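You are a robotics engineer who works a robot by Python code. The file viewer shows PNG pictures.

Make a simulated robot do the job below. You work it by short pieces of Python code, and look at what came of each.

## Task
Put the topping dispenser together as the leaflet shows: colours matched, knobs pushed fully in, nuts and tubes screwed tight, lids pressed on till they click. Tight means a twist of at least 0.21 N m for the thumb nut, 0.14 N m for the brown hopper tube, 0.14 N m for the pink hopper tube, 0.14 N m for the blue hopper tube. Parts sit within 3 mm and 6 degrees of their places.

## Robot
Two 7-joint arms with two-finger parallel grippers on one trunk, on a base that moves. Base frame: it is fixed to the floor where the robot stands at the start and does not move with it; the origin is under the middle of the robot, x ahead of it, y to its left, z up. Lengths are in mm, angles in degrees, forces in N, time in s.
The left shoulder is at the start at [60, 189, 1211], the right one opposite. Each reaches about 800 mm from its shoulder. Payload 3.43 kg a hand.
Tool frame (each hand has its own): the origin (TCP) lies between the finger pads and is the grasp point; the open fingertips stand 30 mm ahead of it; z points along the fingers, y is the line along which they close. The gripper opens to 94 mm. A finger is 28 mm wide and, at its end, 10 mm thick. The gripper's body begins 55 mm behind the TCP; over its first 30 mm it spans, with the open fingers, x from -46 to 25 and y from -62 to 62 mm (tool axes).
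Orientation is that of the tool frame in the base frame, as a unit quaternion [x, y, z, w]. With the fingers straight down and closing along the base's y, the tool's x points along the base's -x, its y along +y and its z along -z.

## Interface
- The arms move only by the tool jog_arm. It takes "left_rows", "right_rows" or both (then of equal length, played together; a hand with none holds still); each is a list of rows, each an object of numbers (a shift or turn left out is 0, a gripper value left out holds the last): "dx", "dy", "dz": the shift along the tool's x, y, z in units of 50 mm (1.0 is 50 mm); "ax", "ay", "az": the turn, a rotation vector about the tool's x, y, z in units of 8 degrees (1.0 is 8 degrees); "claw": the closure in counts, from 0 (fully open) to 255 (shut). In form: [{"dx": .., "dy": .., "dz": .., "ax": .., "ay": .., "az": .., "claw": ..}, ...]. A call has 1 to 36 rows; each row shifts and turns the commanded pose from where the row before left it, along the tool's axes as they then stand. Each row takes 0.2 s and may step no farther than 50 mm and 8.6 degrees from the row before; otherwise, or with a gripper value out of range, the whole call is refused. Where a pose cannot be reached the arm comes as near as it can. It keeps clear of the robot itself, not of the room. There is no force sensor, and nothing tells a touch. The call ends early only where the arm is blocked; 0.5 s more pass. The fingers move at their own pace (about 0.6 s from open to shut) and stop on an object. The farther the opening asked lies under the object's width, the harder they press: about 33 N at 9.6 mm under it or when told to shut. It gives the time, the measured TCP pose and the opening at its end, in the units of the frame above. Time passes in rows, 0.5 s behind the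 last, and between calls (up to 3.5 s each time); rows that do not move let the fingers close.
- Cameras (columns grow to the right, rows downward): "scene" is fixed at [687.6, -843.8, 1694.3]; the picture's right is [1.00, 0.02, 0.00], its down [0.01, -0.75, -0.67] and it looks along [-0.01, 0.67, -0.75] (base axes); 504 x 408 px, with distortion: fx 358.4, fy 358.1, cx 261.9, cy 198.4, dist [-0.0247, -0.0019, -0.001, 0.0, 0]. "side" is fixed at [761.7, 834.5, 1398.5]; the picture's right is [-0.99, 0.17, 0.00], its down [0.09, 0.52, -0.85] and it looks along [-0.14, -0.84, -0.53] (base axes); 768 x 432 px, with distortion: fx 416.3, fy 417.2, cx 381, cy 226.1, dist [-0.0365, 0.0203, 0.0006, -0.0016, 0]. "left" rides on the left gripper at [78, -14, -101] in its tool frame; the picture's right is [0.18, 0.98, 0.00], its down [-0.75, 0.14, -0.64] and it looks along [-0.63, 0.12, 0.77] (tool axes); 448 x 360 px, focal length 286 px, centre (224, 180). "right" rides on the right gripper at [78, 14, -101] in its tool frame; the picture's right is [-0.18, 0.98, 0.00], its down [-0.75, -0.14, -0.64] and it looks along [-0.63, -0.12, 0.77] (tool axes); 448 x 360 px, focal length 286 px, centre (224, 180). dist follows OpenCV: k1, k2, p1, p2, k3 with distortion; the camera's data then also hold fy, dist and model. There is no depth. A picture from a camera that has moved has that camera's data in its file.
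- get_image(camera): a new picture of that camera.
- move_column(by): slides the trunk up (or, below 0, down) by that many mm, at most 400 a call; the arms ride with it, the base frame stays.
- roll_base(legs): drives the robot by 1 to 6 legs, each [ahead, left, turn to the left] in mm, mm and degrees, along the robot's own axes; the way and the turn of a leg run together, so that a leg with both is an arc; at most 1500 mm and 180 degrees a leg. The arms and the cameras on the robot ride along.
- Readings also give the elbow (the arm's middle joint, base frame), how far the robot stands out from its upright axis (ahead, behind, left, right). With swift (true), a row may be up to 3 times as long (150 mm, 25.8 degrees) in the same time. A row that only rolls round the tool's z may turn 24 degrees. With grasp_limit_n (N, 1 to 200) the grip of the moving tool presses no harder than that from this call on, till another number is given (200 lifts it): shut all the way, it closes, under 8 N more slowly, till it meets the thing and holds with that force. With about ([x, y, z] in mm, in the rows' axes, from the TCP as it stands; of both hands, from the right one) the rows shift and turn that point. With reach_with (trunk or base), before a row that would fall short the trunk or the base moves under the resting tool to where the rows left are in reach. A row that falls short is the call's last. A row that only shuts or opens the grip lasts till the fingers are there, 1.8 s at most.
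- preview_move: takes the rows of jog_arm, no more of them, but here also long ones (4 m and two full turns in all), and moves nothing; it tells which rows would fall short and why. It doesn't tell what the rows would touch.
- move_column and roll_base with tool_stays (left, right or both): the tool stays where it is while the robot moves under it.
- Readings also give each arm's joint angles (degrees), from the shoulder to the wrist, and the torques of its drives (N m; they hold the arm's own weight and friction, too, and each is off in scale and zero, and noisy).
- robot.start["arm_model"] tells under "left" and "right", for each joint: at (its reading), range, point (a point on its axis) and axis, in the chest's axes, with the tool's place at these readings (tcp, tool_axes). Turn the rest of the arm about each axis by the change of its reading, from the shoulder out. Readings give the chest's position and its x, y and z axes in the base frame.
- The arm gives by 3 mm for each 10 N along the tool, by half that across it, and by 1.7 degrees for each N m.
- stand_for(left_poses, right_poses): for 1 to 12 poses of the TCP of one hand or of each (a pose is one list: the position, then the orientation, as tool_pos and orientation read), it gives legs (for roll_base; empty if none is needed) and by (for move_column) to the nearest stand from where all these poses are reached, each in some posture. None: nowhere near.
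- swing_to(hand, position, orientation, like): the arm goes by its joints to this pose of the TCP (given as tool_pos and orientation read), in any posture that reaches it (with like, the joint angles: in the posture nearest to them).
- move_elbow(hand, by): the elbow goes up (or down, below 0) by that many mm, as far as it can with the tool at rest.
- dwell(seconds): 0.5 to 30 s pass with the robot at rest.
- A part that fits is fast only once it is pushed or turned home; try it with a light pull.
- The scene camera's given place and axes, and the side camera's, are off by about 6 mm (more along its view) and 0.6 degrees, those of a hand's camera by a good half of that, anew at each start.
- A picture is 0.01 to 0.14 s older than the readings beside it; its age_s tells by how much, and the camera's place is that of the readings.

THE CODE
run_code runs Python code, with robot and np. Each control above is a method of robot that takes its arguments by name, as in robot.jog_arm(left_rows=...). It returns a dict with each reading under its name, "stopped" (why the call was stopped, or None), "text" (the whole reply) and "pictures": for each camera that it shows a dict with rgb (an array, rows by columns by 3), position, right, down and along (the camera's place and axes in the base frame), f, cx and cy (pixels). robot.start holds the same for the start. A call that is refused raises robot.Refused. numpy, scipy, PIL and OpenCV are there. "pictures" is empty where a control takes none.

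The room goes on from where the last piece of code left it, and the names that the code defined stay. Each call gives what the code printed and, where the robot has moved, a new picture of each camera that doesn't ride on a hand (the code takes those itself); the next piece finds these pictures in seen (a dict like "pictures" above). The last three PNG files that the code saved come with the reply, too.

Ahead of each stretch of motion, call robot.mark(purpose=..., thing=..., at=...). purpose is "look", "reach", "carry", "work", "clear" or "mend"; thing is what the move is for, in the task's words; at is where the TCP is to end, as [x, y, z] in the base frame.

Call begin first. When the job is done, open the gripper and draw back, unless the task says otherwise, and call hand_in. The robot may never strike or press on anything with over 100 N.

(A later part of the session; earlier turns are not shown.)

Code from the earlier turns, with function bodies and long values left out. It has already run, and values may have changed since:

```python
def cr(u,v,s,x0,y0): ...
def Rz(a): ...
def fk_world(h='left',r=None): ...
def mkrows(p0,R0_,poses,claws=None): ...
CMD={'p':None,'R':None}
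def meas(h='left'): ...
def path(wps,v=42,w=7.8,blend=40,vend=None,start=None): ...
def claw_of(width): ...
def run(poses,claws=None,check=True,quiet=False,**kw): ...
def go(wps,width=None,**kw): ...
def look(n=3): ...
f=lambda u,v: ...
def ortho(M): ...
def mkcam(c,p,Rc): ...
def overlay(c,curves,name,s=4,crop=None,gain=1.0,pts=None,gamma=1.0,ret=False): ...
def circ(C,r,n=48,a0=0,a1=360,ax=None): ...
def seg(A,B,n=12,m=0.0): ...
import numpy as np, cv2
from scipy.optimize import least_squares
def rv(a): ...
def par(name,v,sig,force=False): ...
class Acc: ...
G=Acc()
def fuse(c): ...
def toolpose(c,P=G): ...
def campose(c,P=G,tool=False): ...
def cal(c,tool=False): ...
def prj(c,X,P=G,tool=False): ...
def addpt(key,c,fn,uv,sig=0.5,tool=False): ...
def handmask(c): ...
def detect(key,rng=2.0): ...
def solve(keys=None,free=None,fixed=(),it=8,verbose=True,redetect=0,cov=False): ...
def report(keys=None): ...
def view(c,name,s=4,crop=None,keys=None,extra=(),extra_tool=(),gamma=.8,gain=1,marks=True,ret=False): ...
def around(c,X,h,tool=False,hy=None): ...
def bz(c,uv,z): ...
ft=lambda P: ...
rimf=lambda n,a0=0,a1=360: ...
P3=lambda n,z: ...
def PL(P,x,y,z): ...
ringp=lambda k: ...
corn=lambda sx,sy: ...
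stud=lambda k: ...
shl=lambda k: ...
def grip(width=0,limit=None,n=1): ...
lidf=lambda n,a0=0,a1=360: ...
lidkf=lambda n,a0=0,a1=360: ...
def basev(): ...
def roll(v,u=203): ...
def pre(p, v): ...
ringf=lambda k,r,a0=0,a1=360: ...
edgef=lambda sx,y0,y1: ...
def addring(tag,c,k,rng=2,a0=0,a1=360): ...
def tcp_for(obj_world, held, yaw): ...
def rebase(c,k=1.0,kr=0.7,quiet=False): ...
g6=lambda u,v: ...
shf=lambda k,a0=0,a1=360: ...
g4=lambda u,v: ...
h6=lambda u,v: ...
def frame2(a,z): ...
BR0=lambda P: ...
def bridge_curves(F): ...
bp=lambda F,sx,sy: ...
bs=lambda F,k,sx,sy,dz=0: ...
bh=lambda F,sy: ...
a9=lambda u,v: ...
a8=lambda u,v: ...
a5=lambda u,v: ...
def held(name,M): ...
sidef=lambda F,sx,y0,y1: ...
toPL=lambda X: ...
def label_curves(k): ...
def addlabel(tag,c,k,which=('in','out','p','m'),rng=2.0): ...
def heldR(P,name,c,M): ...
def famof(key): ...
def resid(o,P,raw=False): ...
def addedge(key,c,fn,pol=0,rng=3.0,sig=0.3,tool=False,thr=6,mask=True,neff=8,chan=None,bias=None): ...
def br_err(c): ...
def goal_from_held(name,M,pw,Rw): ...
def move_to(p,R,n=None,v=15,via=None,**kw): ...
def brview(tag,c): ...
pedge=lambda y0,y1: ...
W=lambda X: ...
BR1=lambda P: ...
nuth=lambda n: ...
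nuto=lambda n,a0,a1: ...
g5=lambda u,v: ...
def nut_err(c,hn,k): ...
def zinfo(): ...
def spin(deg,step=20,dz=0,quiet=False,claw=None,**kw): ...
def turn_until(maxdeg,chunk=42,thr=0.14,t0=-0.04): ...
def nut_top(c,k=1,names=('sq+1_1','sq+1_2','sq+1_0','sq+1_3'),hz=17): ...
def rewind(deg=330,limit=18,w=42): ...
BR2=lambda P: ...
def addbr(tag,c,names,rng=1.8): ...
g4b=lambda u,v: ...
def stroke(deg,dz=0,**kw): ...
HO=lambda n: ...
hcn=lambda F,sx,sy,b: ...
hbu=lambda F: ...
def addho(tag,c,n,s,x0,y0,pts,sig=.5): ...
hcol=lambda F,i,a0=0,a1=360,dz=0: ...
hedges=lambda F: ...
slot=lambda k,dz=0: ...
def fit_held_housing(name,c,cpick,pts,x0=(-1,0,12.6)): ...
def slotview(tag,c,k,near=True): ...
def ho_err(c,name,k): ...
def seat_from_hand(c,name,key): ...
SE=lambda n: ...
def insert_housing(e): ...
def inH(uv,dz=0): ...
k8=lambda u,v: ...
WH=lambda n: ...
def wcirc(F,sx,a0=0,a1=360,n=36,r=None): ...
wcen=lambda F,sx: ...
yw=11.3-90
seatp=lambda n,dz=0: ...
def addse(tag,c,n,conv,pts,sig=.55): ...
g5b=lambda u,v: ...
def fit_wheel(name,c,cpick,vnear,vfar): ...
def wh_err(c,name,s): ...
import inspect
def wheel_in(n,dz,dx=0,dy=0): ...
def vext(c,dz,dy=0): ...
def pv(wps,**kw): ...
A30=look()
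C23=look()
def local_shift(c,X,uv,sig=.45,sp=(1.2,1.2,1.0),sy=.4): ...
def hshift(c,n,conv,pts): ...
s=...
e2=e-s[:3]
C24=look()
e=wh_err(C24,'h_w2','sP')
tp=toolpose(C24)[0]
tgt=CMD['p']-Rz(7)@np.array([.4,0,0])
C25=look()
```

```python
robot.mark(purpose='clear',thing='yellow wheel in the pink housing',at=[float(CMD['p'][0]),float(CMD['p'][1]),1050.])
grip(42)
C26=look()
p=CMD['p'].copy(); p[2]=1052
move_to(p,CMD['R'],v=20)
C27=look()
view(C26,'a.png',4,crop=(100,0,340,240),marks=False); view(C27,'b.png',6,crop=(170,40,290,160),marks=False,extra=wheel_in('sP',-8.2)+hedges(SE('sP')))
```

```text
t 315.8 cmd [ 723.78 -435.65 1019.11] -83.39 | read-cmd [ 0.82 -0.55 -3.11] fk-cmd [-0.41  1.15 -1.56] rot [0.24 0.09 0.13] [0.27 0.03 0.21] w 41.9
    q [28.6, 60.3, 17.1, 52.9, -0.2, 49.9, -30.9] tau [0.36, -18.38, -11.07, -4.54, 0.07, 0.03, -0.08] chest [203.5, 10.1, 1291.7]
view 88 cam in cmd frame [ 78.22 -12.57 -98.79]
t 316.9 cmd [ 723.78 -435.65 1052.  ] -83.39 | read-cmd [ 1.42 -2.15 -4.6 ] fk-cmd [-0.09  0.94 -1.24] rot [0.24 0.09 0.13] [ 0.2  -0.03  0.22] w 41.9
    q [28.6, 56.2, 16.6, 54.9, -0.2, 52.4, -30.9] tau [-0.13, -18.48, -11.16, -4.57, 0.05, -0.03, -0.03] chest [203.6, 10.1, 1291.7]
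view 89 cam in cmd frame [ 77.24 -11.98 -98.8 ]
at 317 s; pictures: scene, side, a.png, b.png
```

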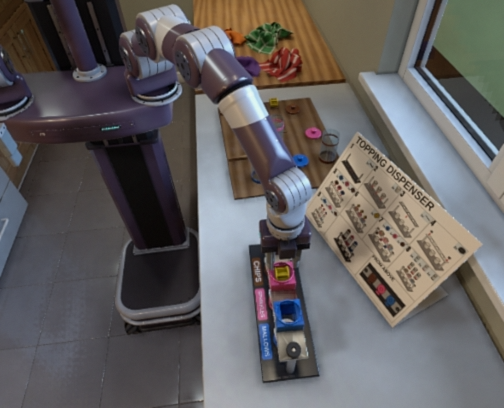

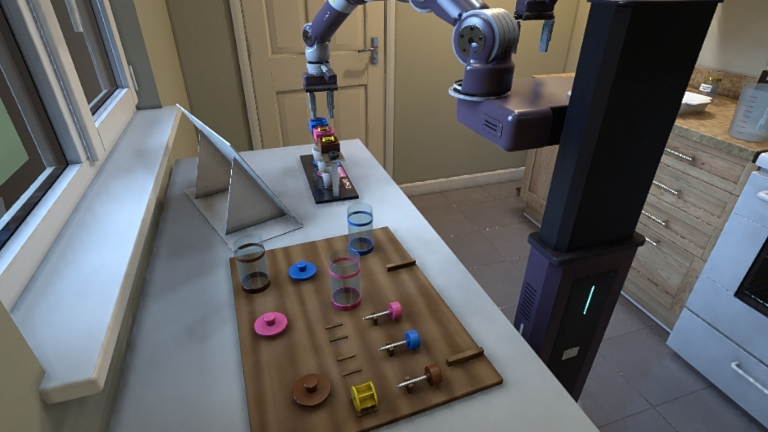

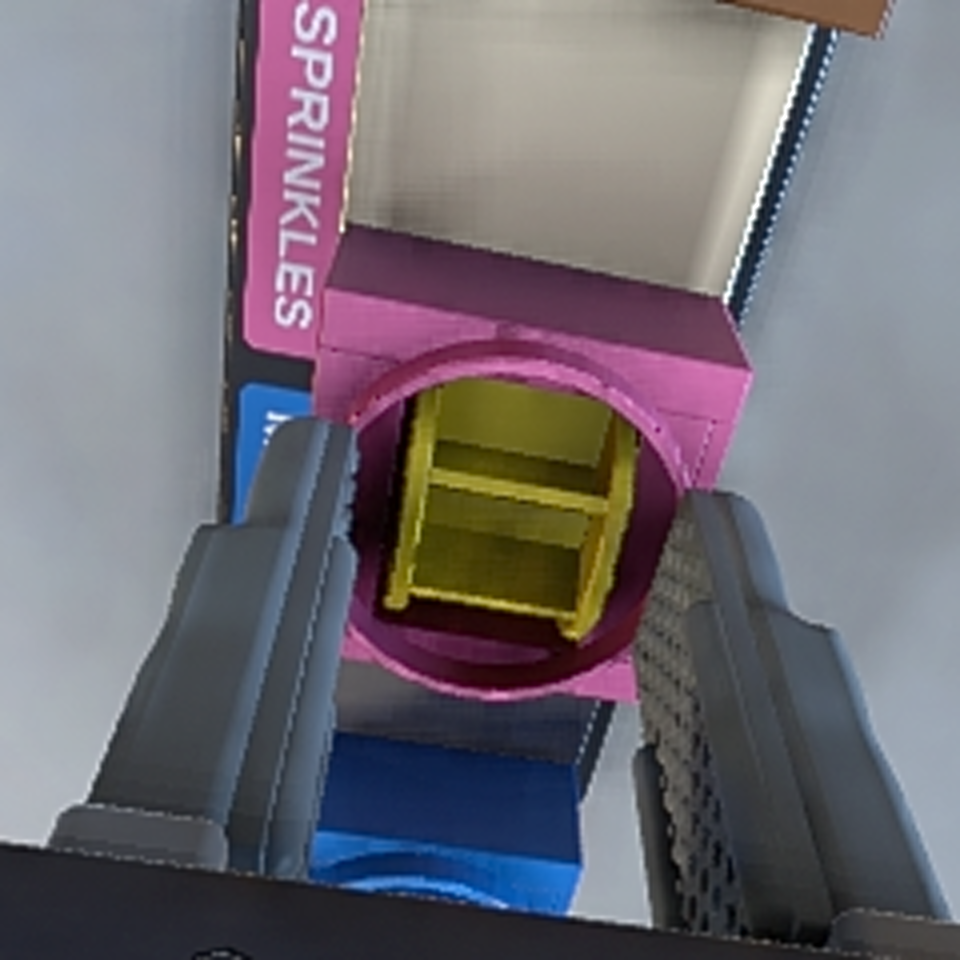

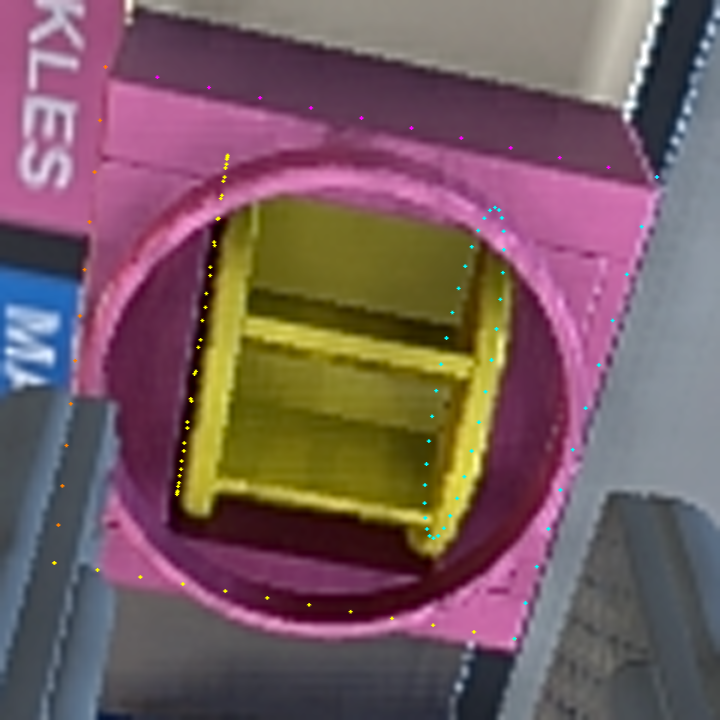

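```python
w3=G['wh3']
robot.mark(purpose='reach',thing='third yellow wheel',at=[float(w3[0]),float(w3[1]),887.3])
q=pre([w3[0],w3[1],1000],80)
print(q)
go([([712,-380,1065],-83),([700,-200,1060],-82),([715,230,1030],-80),(q,yw)],blend=80)
roll(80)
go([([w3[0],w3[1],945],yw)],v=30)
A33=look()
W3=WH('wh3')
view(A33,'a.png',4,crop=(100,0,340,240),marks=False,extra=[wcirc(W3,1)(G),wcirc(W3,-1)(G)])
view(A33,'b.png',2.5,marks=False)
```

```text
[ 735.42  336.66 1000.  ]
t 322.2 cmd [ 735.42  336.66 1000.  ] -78.70 | read-cmd [-0.52  0.84 -2.6 ] fk-cmd [-2.38  0.61 -0.99] rot [ 0.18 -0.15  0.06] [ 0.11 -0.17  0.05] w 41.9
    q [127.4, 51.9, 24.6, 64.2, 0.0, 39.0, -125.3] tau [-0.15, -17.96, -10.12, -3.53, 0.0, -0.12, -0.01] chest [203.7, 11.7, 1290.7]
t 324.0 rolled [-100.9, -1.8, 0.0] base uv [201.04  79.1 ] -80.9 cmd [ 718.22  434.69 1000.  ] -78.69 zread 998.2 999.4545463150258 w 41.9
t 325.3 cmd [717.71 436.06 945.  ] -78.70 | read-cmd [-0.61 -1.06 -0.1 ] fk-cmd [ 0.03  0.98 -0.42] rot [ 0.18 -0.15  0.06] [ 0.03 -0.1  -0.01] w 41.9
    q [127.5, 60.5, 24.6, 58.9, 0.0, 35.8, -125.4] tau [0.03, -18.09, -9.72, -3.36, 0.04, -0.14, -0.03] chest [188.4, 111.2, 1291.5]
view 90 cam in cmd frame [ 78.62 -14.59 -99.4 ]
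at 325 s; pictures: scene, side, a.png, b.png
```

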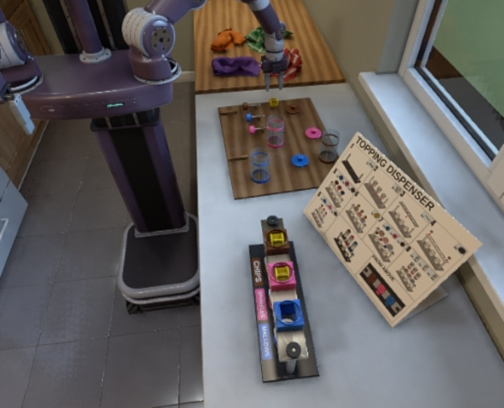

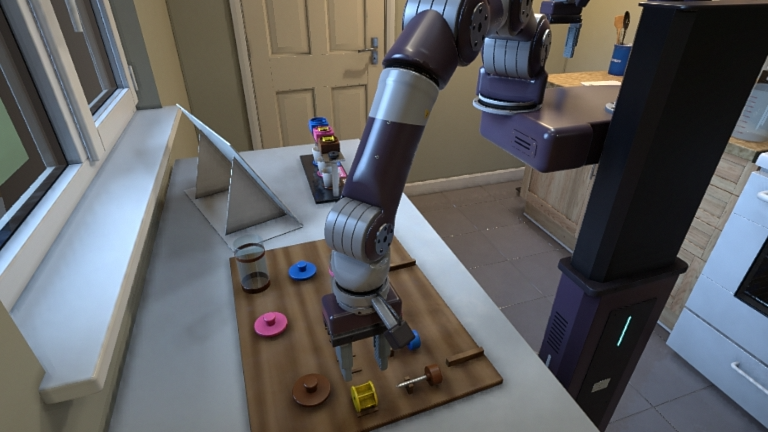

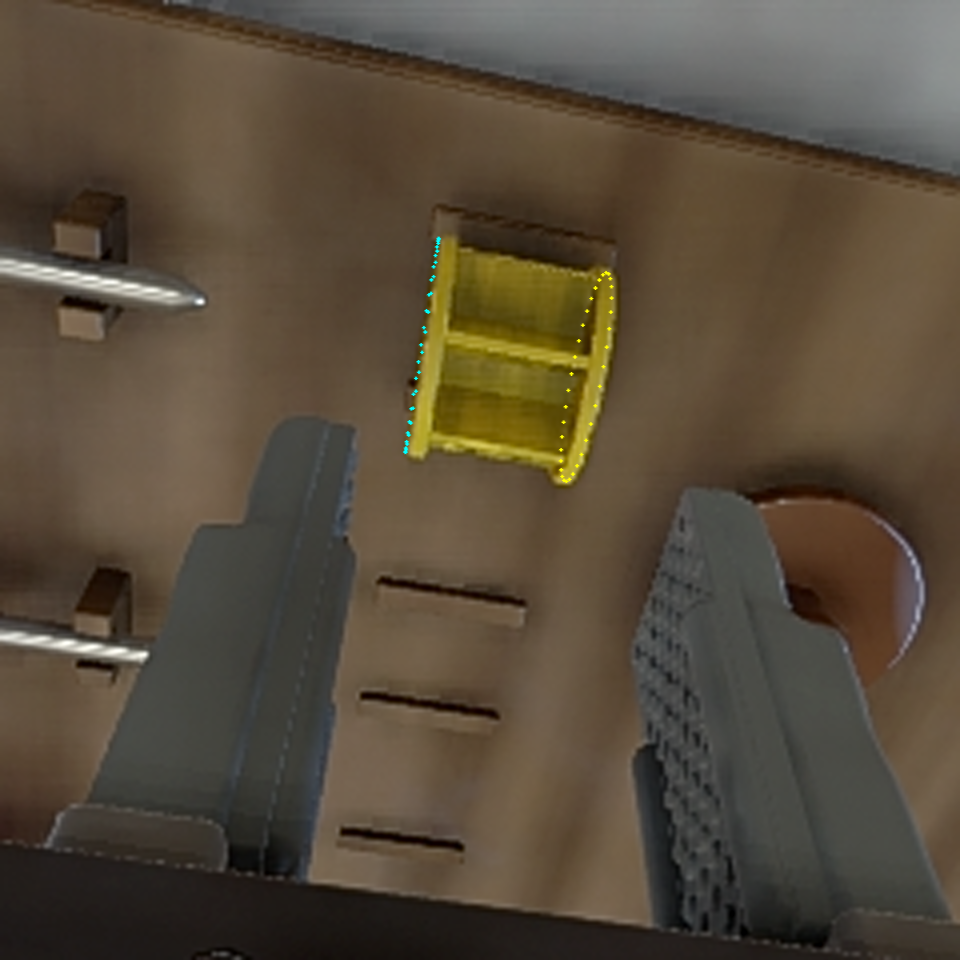

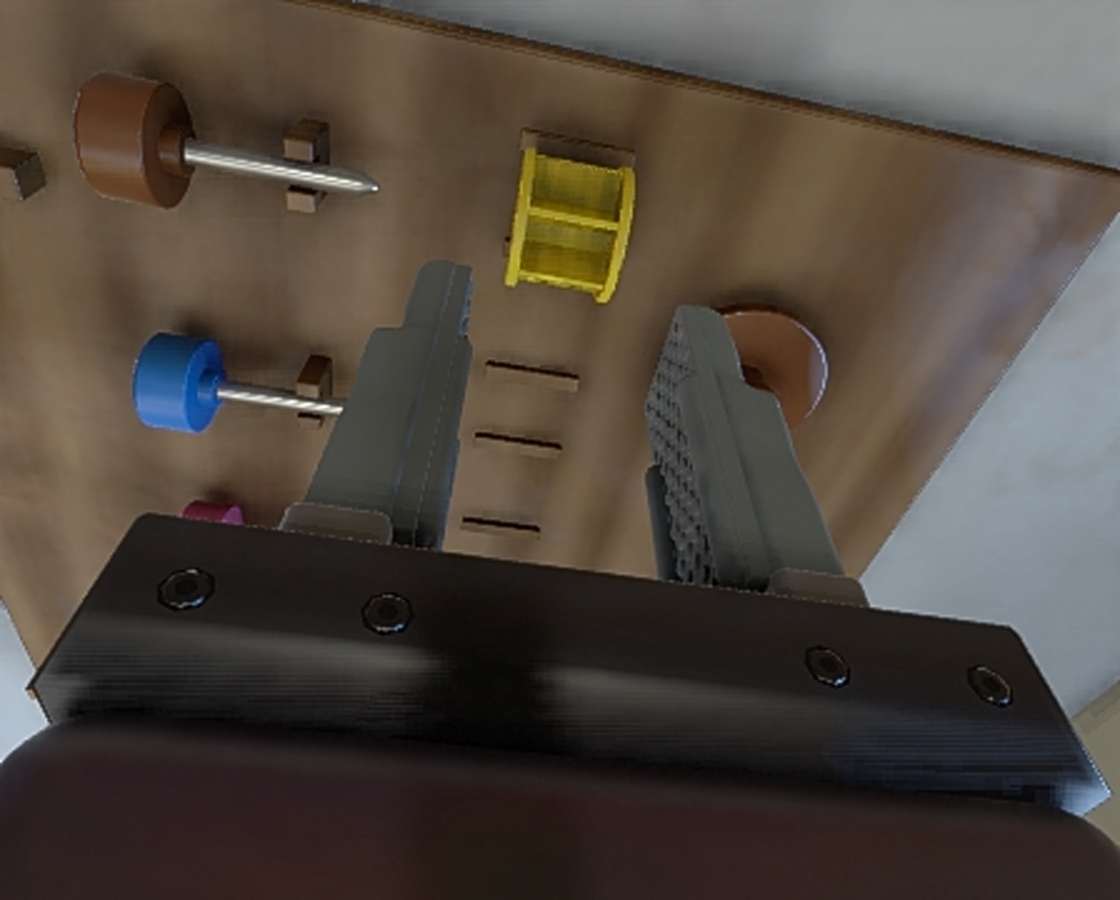

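```python
rebase(A33,.6,.5)
go([([w3[0],w3[1],887.3],yw)],v=25,vend=5)
A34=look(); print(toolpose(A34)[0])
grip(0,15)
A35=look()
view(A35,'b.png',6,crop=(170,70,290,190),marks=False,extra=[wcirc(W3,1)(G),wcirc(W3,-1)(G)])
```

```text
rebase [-0.5   0.02 -0.9 ] [ 0.09 -0.14 -0.  ]
t 327.0 cmd [717.71 436.06 887.3 ] -78.70 | read-cmd [-1.41  0.14 -0.6 ] fk-cmd [-0.07  0.91 -0.27] rot [ 0.18 -0.15  0.06] [ 0.03 -0.1  -0.01] w 41.9
    q [127.5, 71.0, 23.1, 51.8, 0.0, 33.9, -125.4] tau [-0.13, -18.51, -9.5, -3.47, 0.05, -0.15, -0.02] chest [188.4, 111.3, 1291.5]
view 91 cam in cmd frame [  79.54  -14.61 -100.5 ]
[716.78 436.89 886.68]
t 328.2 cmd [717.71 436.06 887.3 ] -78.70 | read-cmd [-1.31  0.24 -0.4 ] fk-cmd [ 0.15  1.15 -0.11] rot [0.   0.   0.06] [-0.18  0.11 -0.11] w 29.7
    q [127.5, 71.3, 22.8, 51.5, 0.0, 34.5, -125.5] tau [-0.35, -17.67, -9.77, -3.56, -0.04, 0.02, 0.0] chest [188.4, 111.3, 1291.5]
view 92 cam in cmd frame [  79.31  -13.94 -100.2 ]
at 328 s; pictures: scene, side, b.png
```

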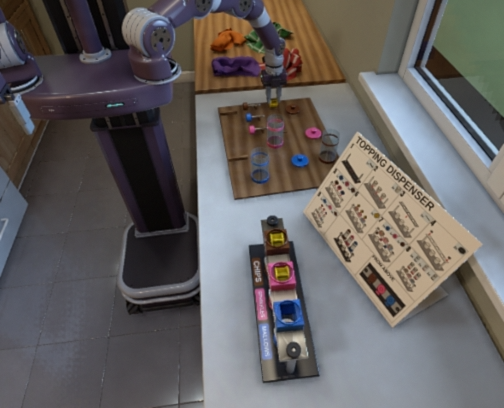

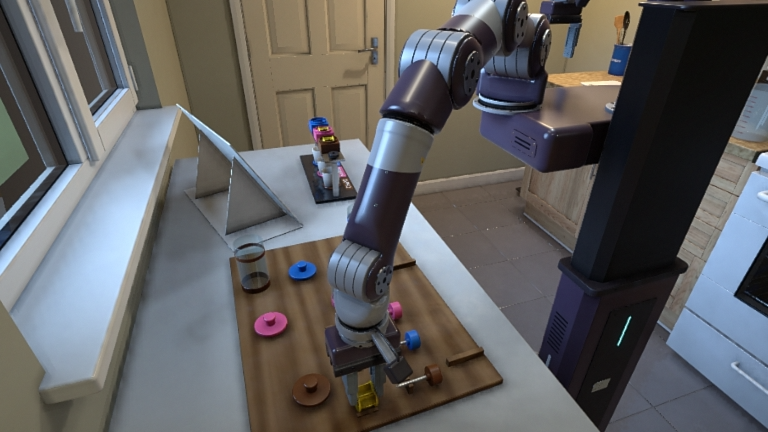

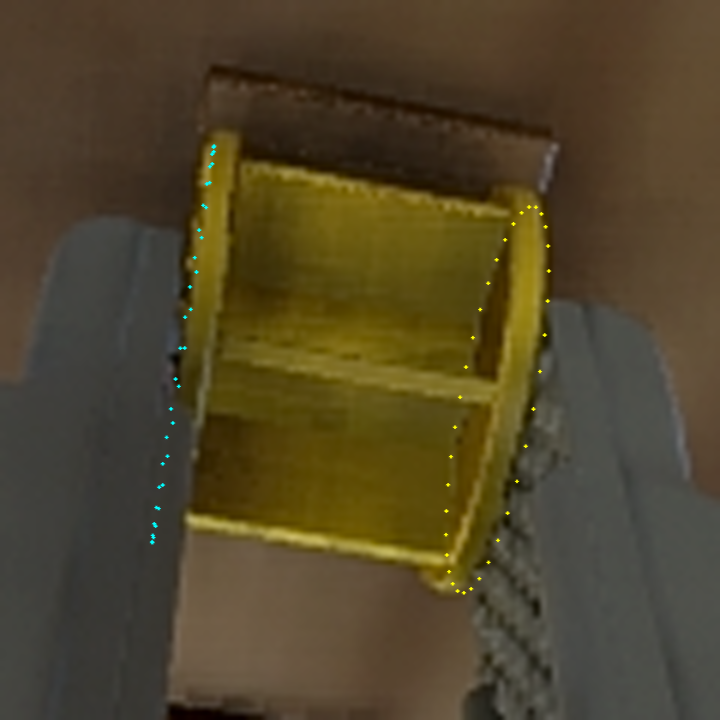

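```python
fit_wheel('h_w3',A35,A35,70+186/6,70+591/6)
yB=G['sB'][2]-90
tgt=tcp_for(seatp('sB',34),G['h_w3'],yB)
robot.mark(purpose='carry',thing='third yellow wheel to the blue housing',at=[float(x) for x in tcp_for(seatp('sB',2),G['h_w3'],yB)])
p0=CMD['p'].copy()
q=pre([tgt[0],tgt[1],1068],-160); print(q)
go([([p0[0],p0[1],960],yw),([700,370,1040],-79),([690,-150,1072],-82),(q,yB)],blend=60)
roll(-160)
go([(tgt,yB)],v=15)
C28=look(); e=wh_err(C28,'h_w3','sB')
view(C28,'a.png',8,crop=(170,25,295,125),marks=False,gamma=.8,extra=hedges(SE('sB')))
```

```text
h_w3 [-0.25 37.07] extent [ 1.4 -1.4]
[ 696.99 -293.82 1068.  ]
t 333.7 cmd [ 696.99 -293.82 1068.  ] -82.77 | read-cmd [-2.79 -0.48 -2.1 ] fk-cmd [-1.71  0.14 -0.56] rot [-0.16 -0.01  0.15] [-0.14 -0.1   0.06] w 29.7
    q [30.7, 43.7, 23.0, 67.9, 0.0, 45.2, -32.6] tau [0.38, -17.16, -10.5, -4.0, 0.1, 0.02, -0.07] chest [187.8, 107.8, 1292.0]
t 336.2 rolled [238.9, 1.9, 0.0] base uv [ 205.83 -160.37] -80.9 cmd [ 736.31 -527.45 1068.  ] -82.65 zread 1066.7 1067.2928217437295 w 29.7
t 337.3 cmd [ 736.64 -529.4  1048.56] -82.77 | read-cmd [-0.64 -1.1  -2.16] fk-cmd [-0.03  0.09 -2.06] rot [0.24 0.1  0.23] [0.14 0.05 0.19] w 29.7
    q [30.6, 46.6, 23.2, 66.3, -0.1, 44.0, -32.4] tau [-0.05, -17.92, -10.39, -3.8, 0.04, -0.1, -0.02] chest [227.9, -127.1, 1291.1]
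view 93 cam in cmd frame [ 76.45 -13.84 -98.44]
wheel axis - housing top centre [-0.25 -0.74 31.48] dyaw 0.16181312707155016
at 337 s; pictures: scene, side, a.png
```

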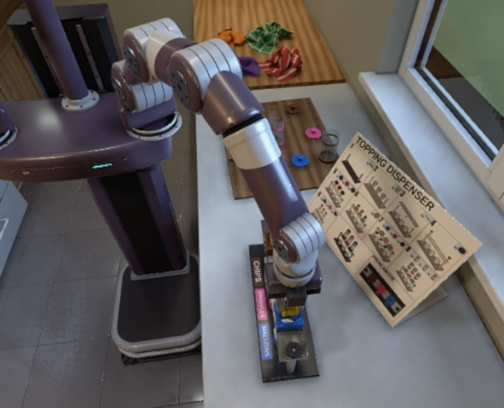

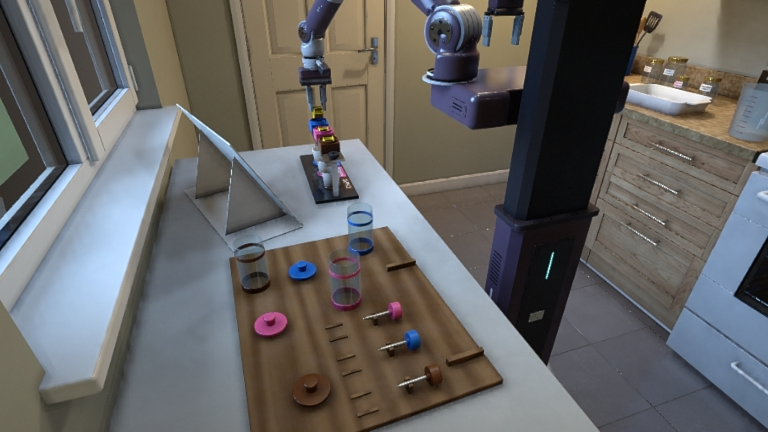

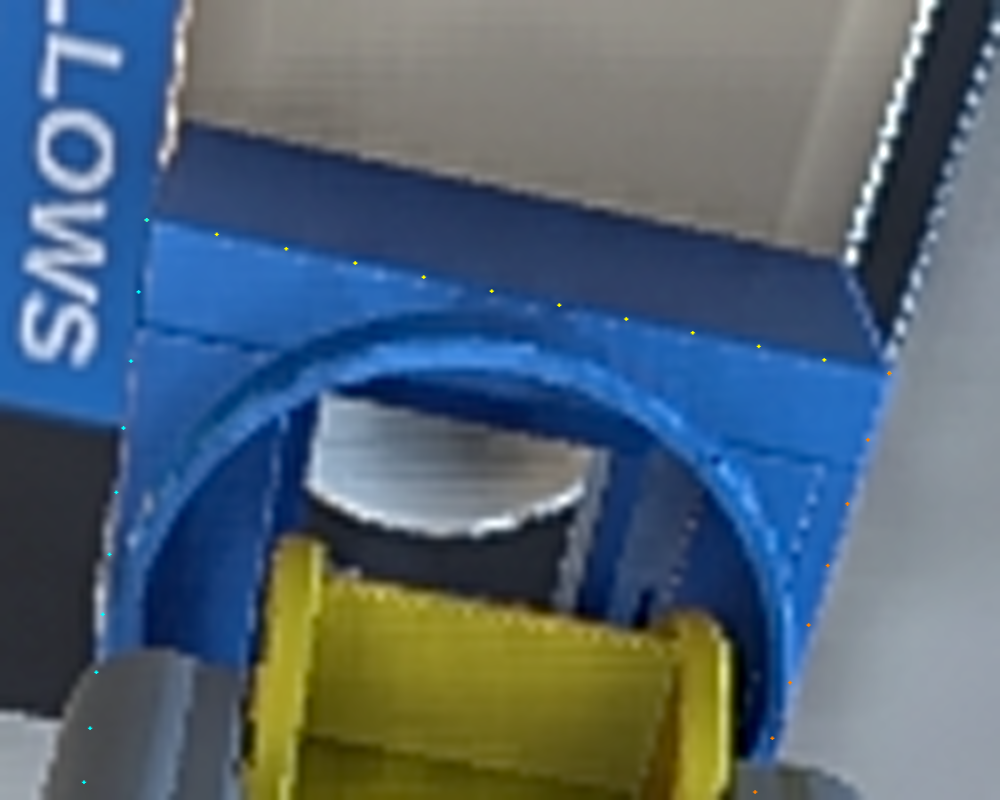

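```python
s=hshift(C28,'sB',lambda u,v:cr(u,v,8,170,25),{(-1,1,0):(152,218),(1,1,0):(891,373),(-1,1,1):(183,122),(1,1,1):(845,263)})
e2=e-s[:3]; print(Rz(-G['sB'][2])@e2)
tgt=CMD['p']-np.array([.7*e2[0],.7*e2[1],e2[2]-18])
move_to(tgt,CMD['R'],v=8)
C29=look(); e=wh_err(C29,'h_w3','sB')
view(C29,'a.png',8,crop=(170,35,295,135),marks=False,gamma=.8,extra=hedges(SE('sB')))
```

```text
shift [ 0.33  0.02 -0.1  -0.07] res px [-0.1  0.2  0.2  0.1  0.1 -0.2 -0.3 -0.2]
[-0.59 -0.72 31.58]
t 338.2 cmd [ 736.99 -528.85 1034.98] -82.77 | read-cmd [ 0.31 -2.85 -1.78] fk-cmd [ 0.82 -0.5  -0.94] rot [0.08 0.09 0.23] [-0.02 -0.08  0.29] w 29.7
    q [30.7, 48.1, 23.6, 65.5, -0.1, 42.7, -32.4] tau [0.03, -17.98, -10.22, -3.65, 0.04, -0.12, -0.04] chest [227.9, -127.0, 1291.1]
view 94 cam in cmd frame [ 76.55 -13.47 -98.82]
wheel axis - housing top centre [ 0.83 -1.25 18.51] dyaw 0.22043037549398647
at 338 s; pictures: scene, side, a.png
```

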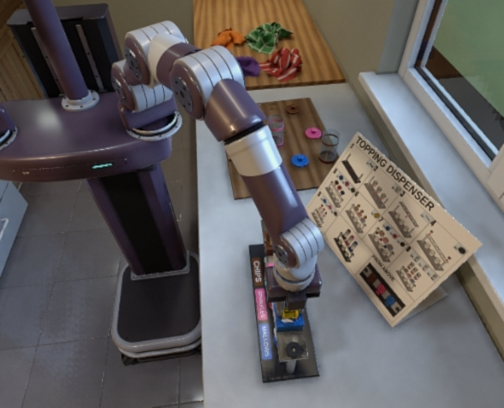

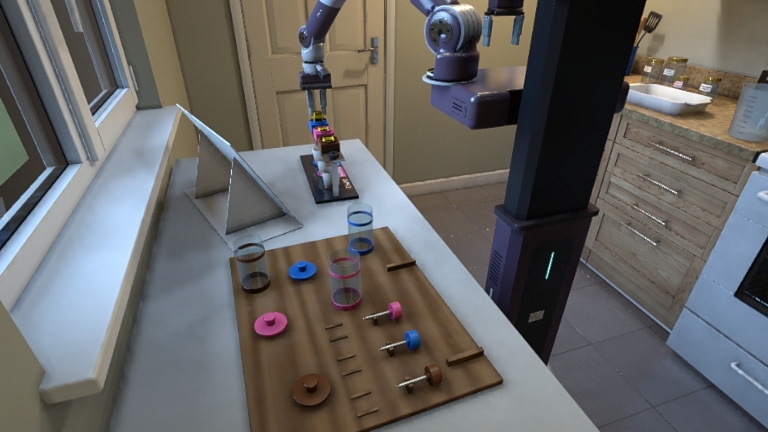

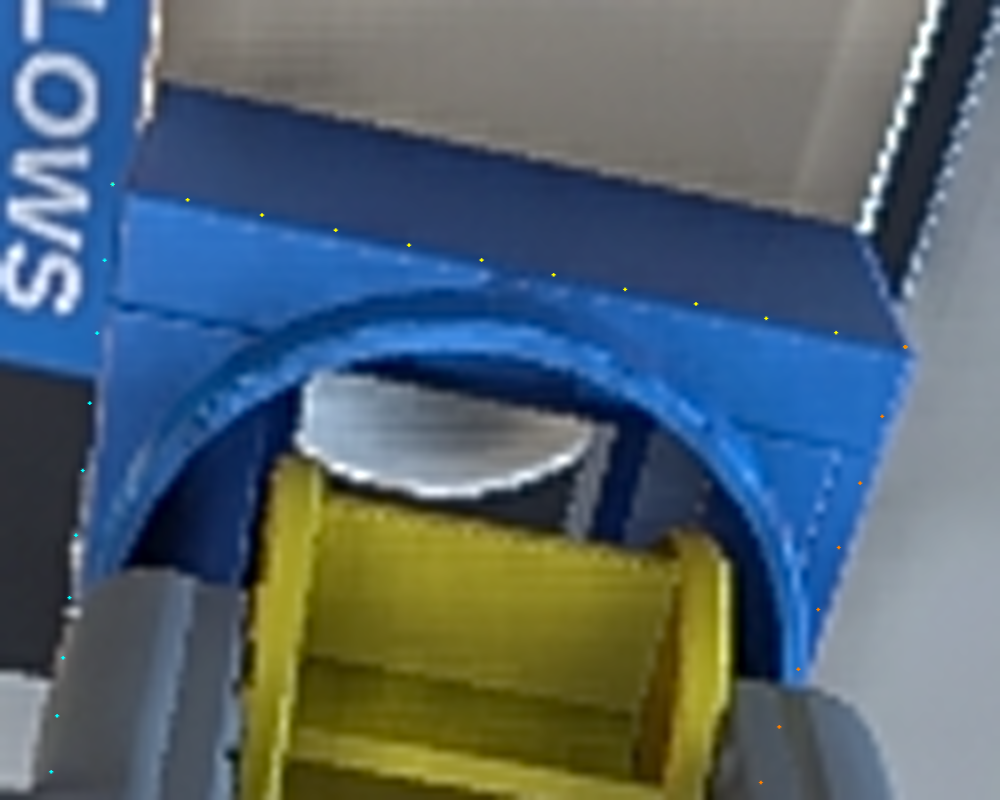

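```python
s=hshift(C29,'sB',lambda u,v:cr(u,v,8,170,35),{(-1,1,0):(127,193),(1,1,0):(913,355),(-1,1,1):(163,82),(1,1,1):(862,233)})
e2=e-s[:3]; print(Rz(-G['sB'][2])@e2)
assert np.abs(e2[:2]).max()<1.2
tgt=CMD['p']-np.array([.6*e2[0],.6*e2[1],e2[2]-2.0])
move_to(tgt,CMD['R'],v=6)
C30=look(); wh_err(C30,'h_w3','sB'); view(C30,'a.png',4,crop=(100,0,340,240),marks=False)
```

```text
shift [ 1.03 -0.43 -0.1  -0.12] res px [-0.1  0.1  0.2  0.2  0.1 -0.1 -0.3 -0.4]
[-0.14 -0.7  18.61]
t 339.5 cmd [ 737.02 -528.42 1018.37] -82.77 | read-cmd [ 0.68 -1.48 -1.07] fk-cmd [ 0.7  -0.95 -0.49] rot [0.08 0.09 0.23] [-0.02 -0.08  0.18] w 29.7
    q [30.7, 50.2, 23.9, 64.5, -0.1, 41.3, -32.5] tau [0.03, -17.92, -10.29, -3.89, 0.07, -0.12, -0.05] chest [227.8, -127.0, 1291.1]
view 95 cam in cmd frame [  76.03  -15.17 -100.93]
wheel axis - housing top centre [ 0.41 -0.6   3.12] dyaw 0.1706478554951012
at 340 s; pictures: scene, side, a.png
```

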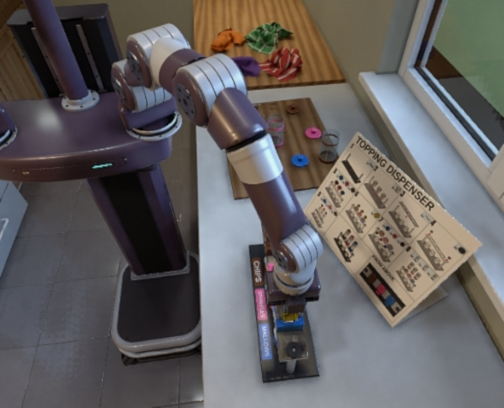

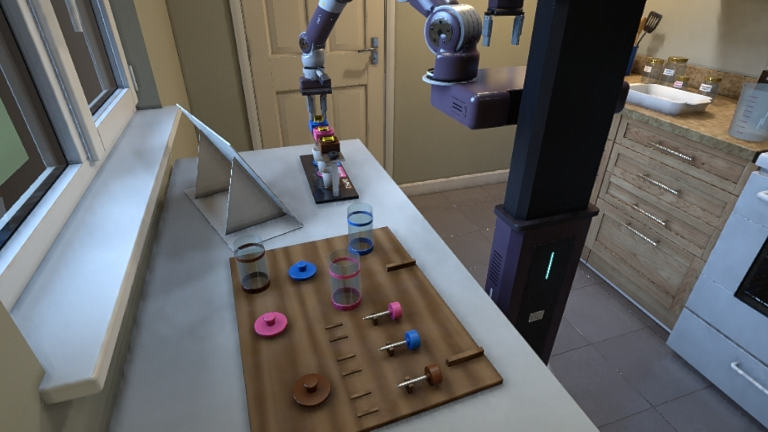

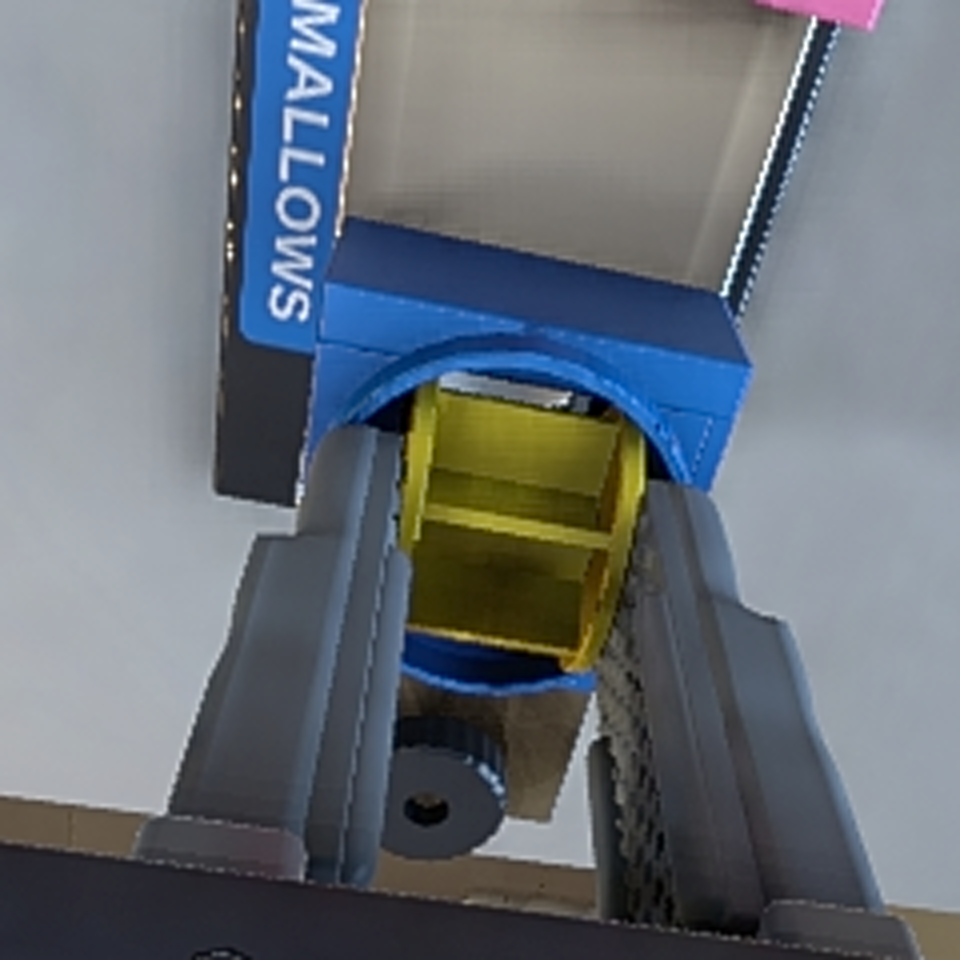

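```python
robot.mark(purpose='clear',thing='yellow wheel in the blue housing',at=[float(CMD['p'][0]),float(CMD['p'][1]),1050.])
grip(44)
C31=look()
p=CMD['p'].copy(); p[2]=1052
move_to(p,CMD['R'],v=20)
C32=look()
view(C31,'a.png',4,crop=(100,0,340,240),marks=False); view(C32,'b.png',6,crop=(170,40,290,160),marks=False,extra=wheel_in('sB',-8.2)+hedges(SE('sB')))
```

```text
t 340.1 cmd [ 737.02 -528.42 1018.37] -82.77 | read-cmd [ 0.88 -1.38 -1.27] fk-cmd [ 1.25 -0.18 -0.98] rot [0.08 0.09 0.23] [ 0.06 -0.02  0.18] w 43.9
    q [30.8, 50.3, 23.9, 64.4, -0.1, 41.4, -32.6] tau [-0.05, -17.48, -10.3, -3.83, 0.07, -0.07, -0.05] chest [227.8, -126.9, 1291.1]
view 96 cam in cmd frame [  76.    -14.88 -100.73]
t 341.2 cmd [ 737.02 -528.42 1052.  ] -82.77 | read-cmd [-0.92 -2.28 -2.3 ] fk-cmd [ 0.09 -0.08 -1.41] rot [0.08 0.09 0.23] [ 0.06 -0.02  0.19] w 43.9
    q [30.7, 46.0, 23.2, 66.6, -0.1, 44.2, -32.5] tau [0.09, -17.52, -10.61, -3.83, 0.05, 0.03, -0.06] chest [227.8, -126.9, 1291.1]
view 97 cam in cmd frame [ 76.26 -14.54 -99.1 ]
at 341 s; pictures: scene, side, a.png, b.png
```

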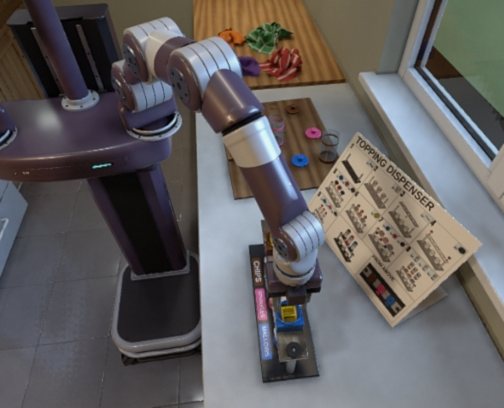

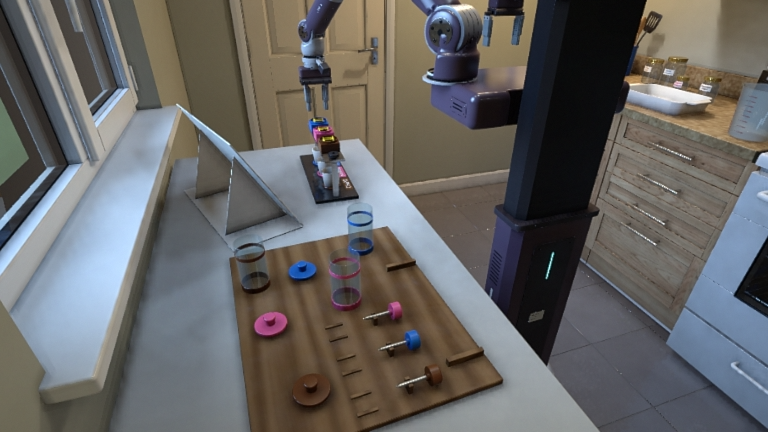

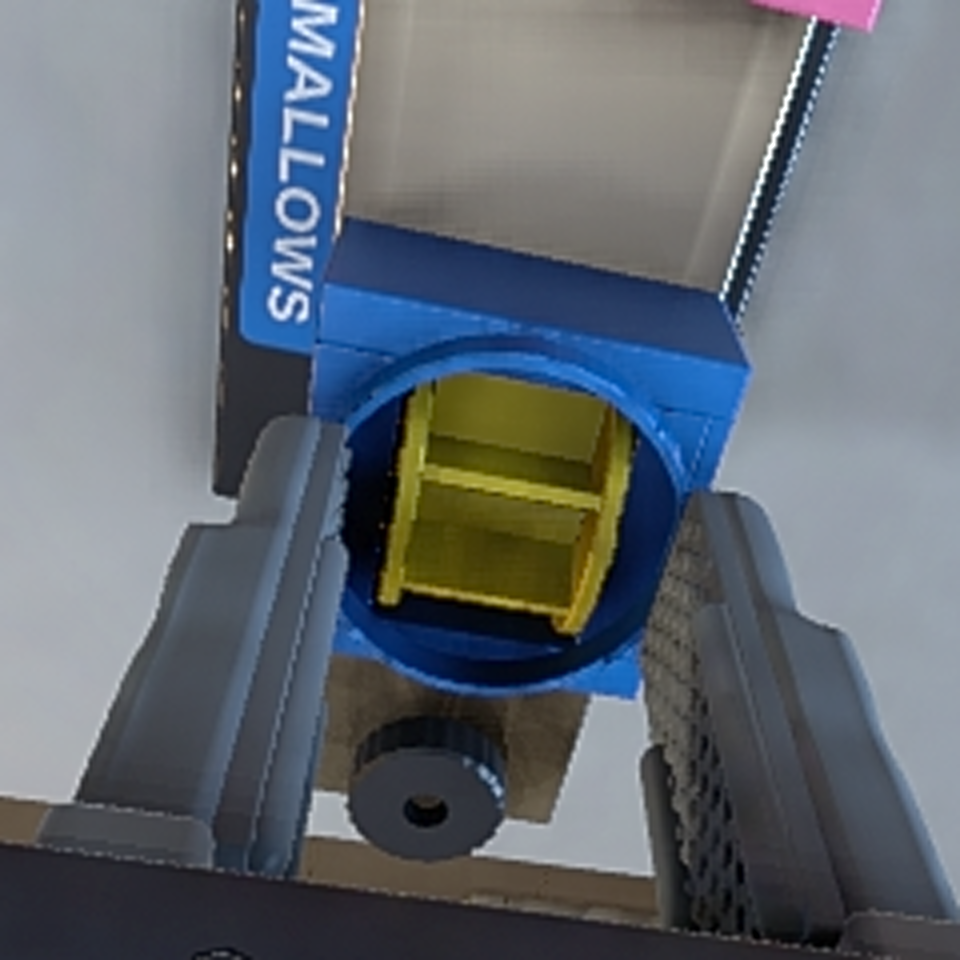

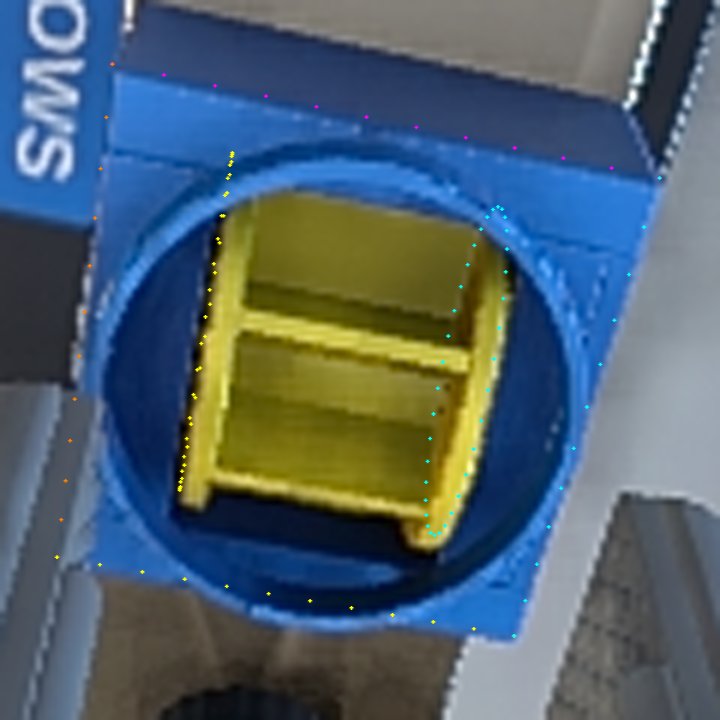

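```python
view(A33,'a.png',7,crop=(10,10,170,110),marks=False)
view(A30,'b.png',5,crop=(0,0,200,210),marks=False)
view(A34,'c.png',5,crop=(0,30,200,230),marks=False)
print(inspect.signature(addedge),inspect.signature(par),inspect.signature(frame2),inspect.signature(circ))
```

```text
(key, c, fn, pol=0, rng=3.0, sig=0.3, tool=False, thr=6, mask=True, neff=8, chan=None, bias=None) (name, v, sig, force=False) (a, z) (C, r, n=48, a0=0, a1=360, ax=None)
at 341 s; pictures: a.png, b.png, c.png
```

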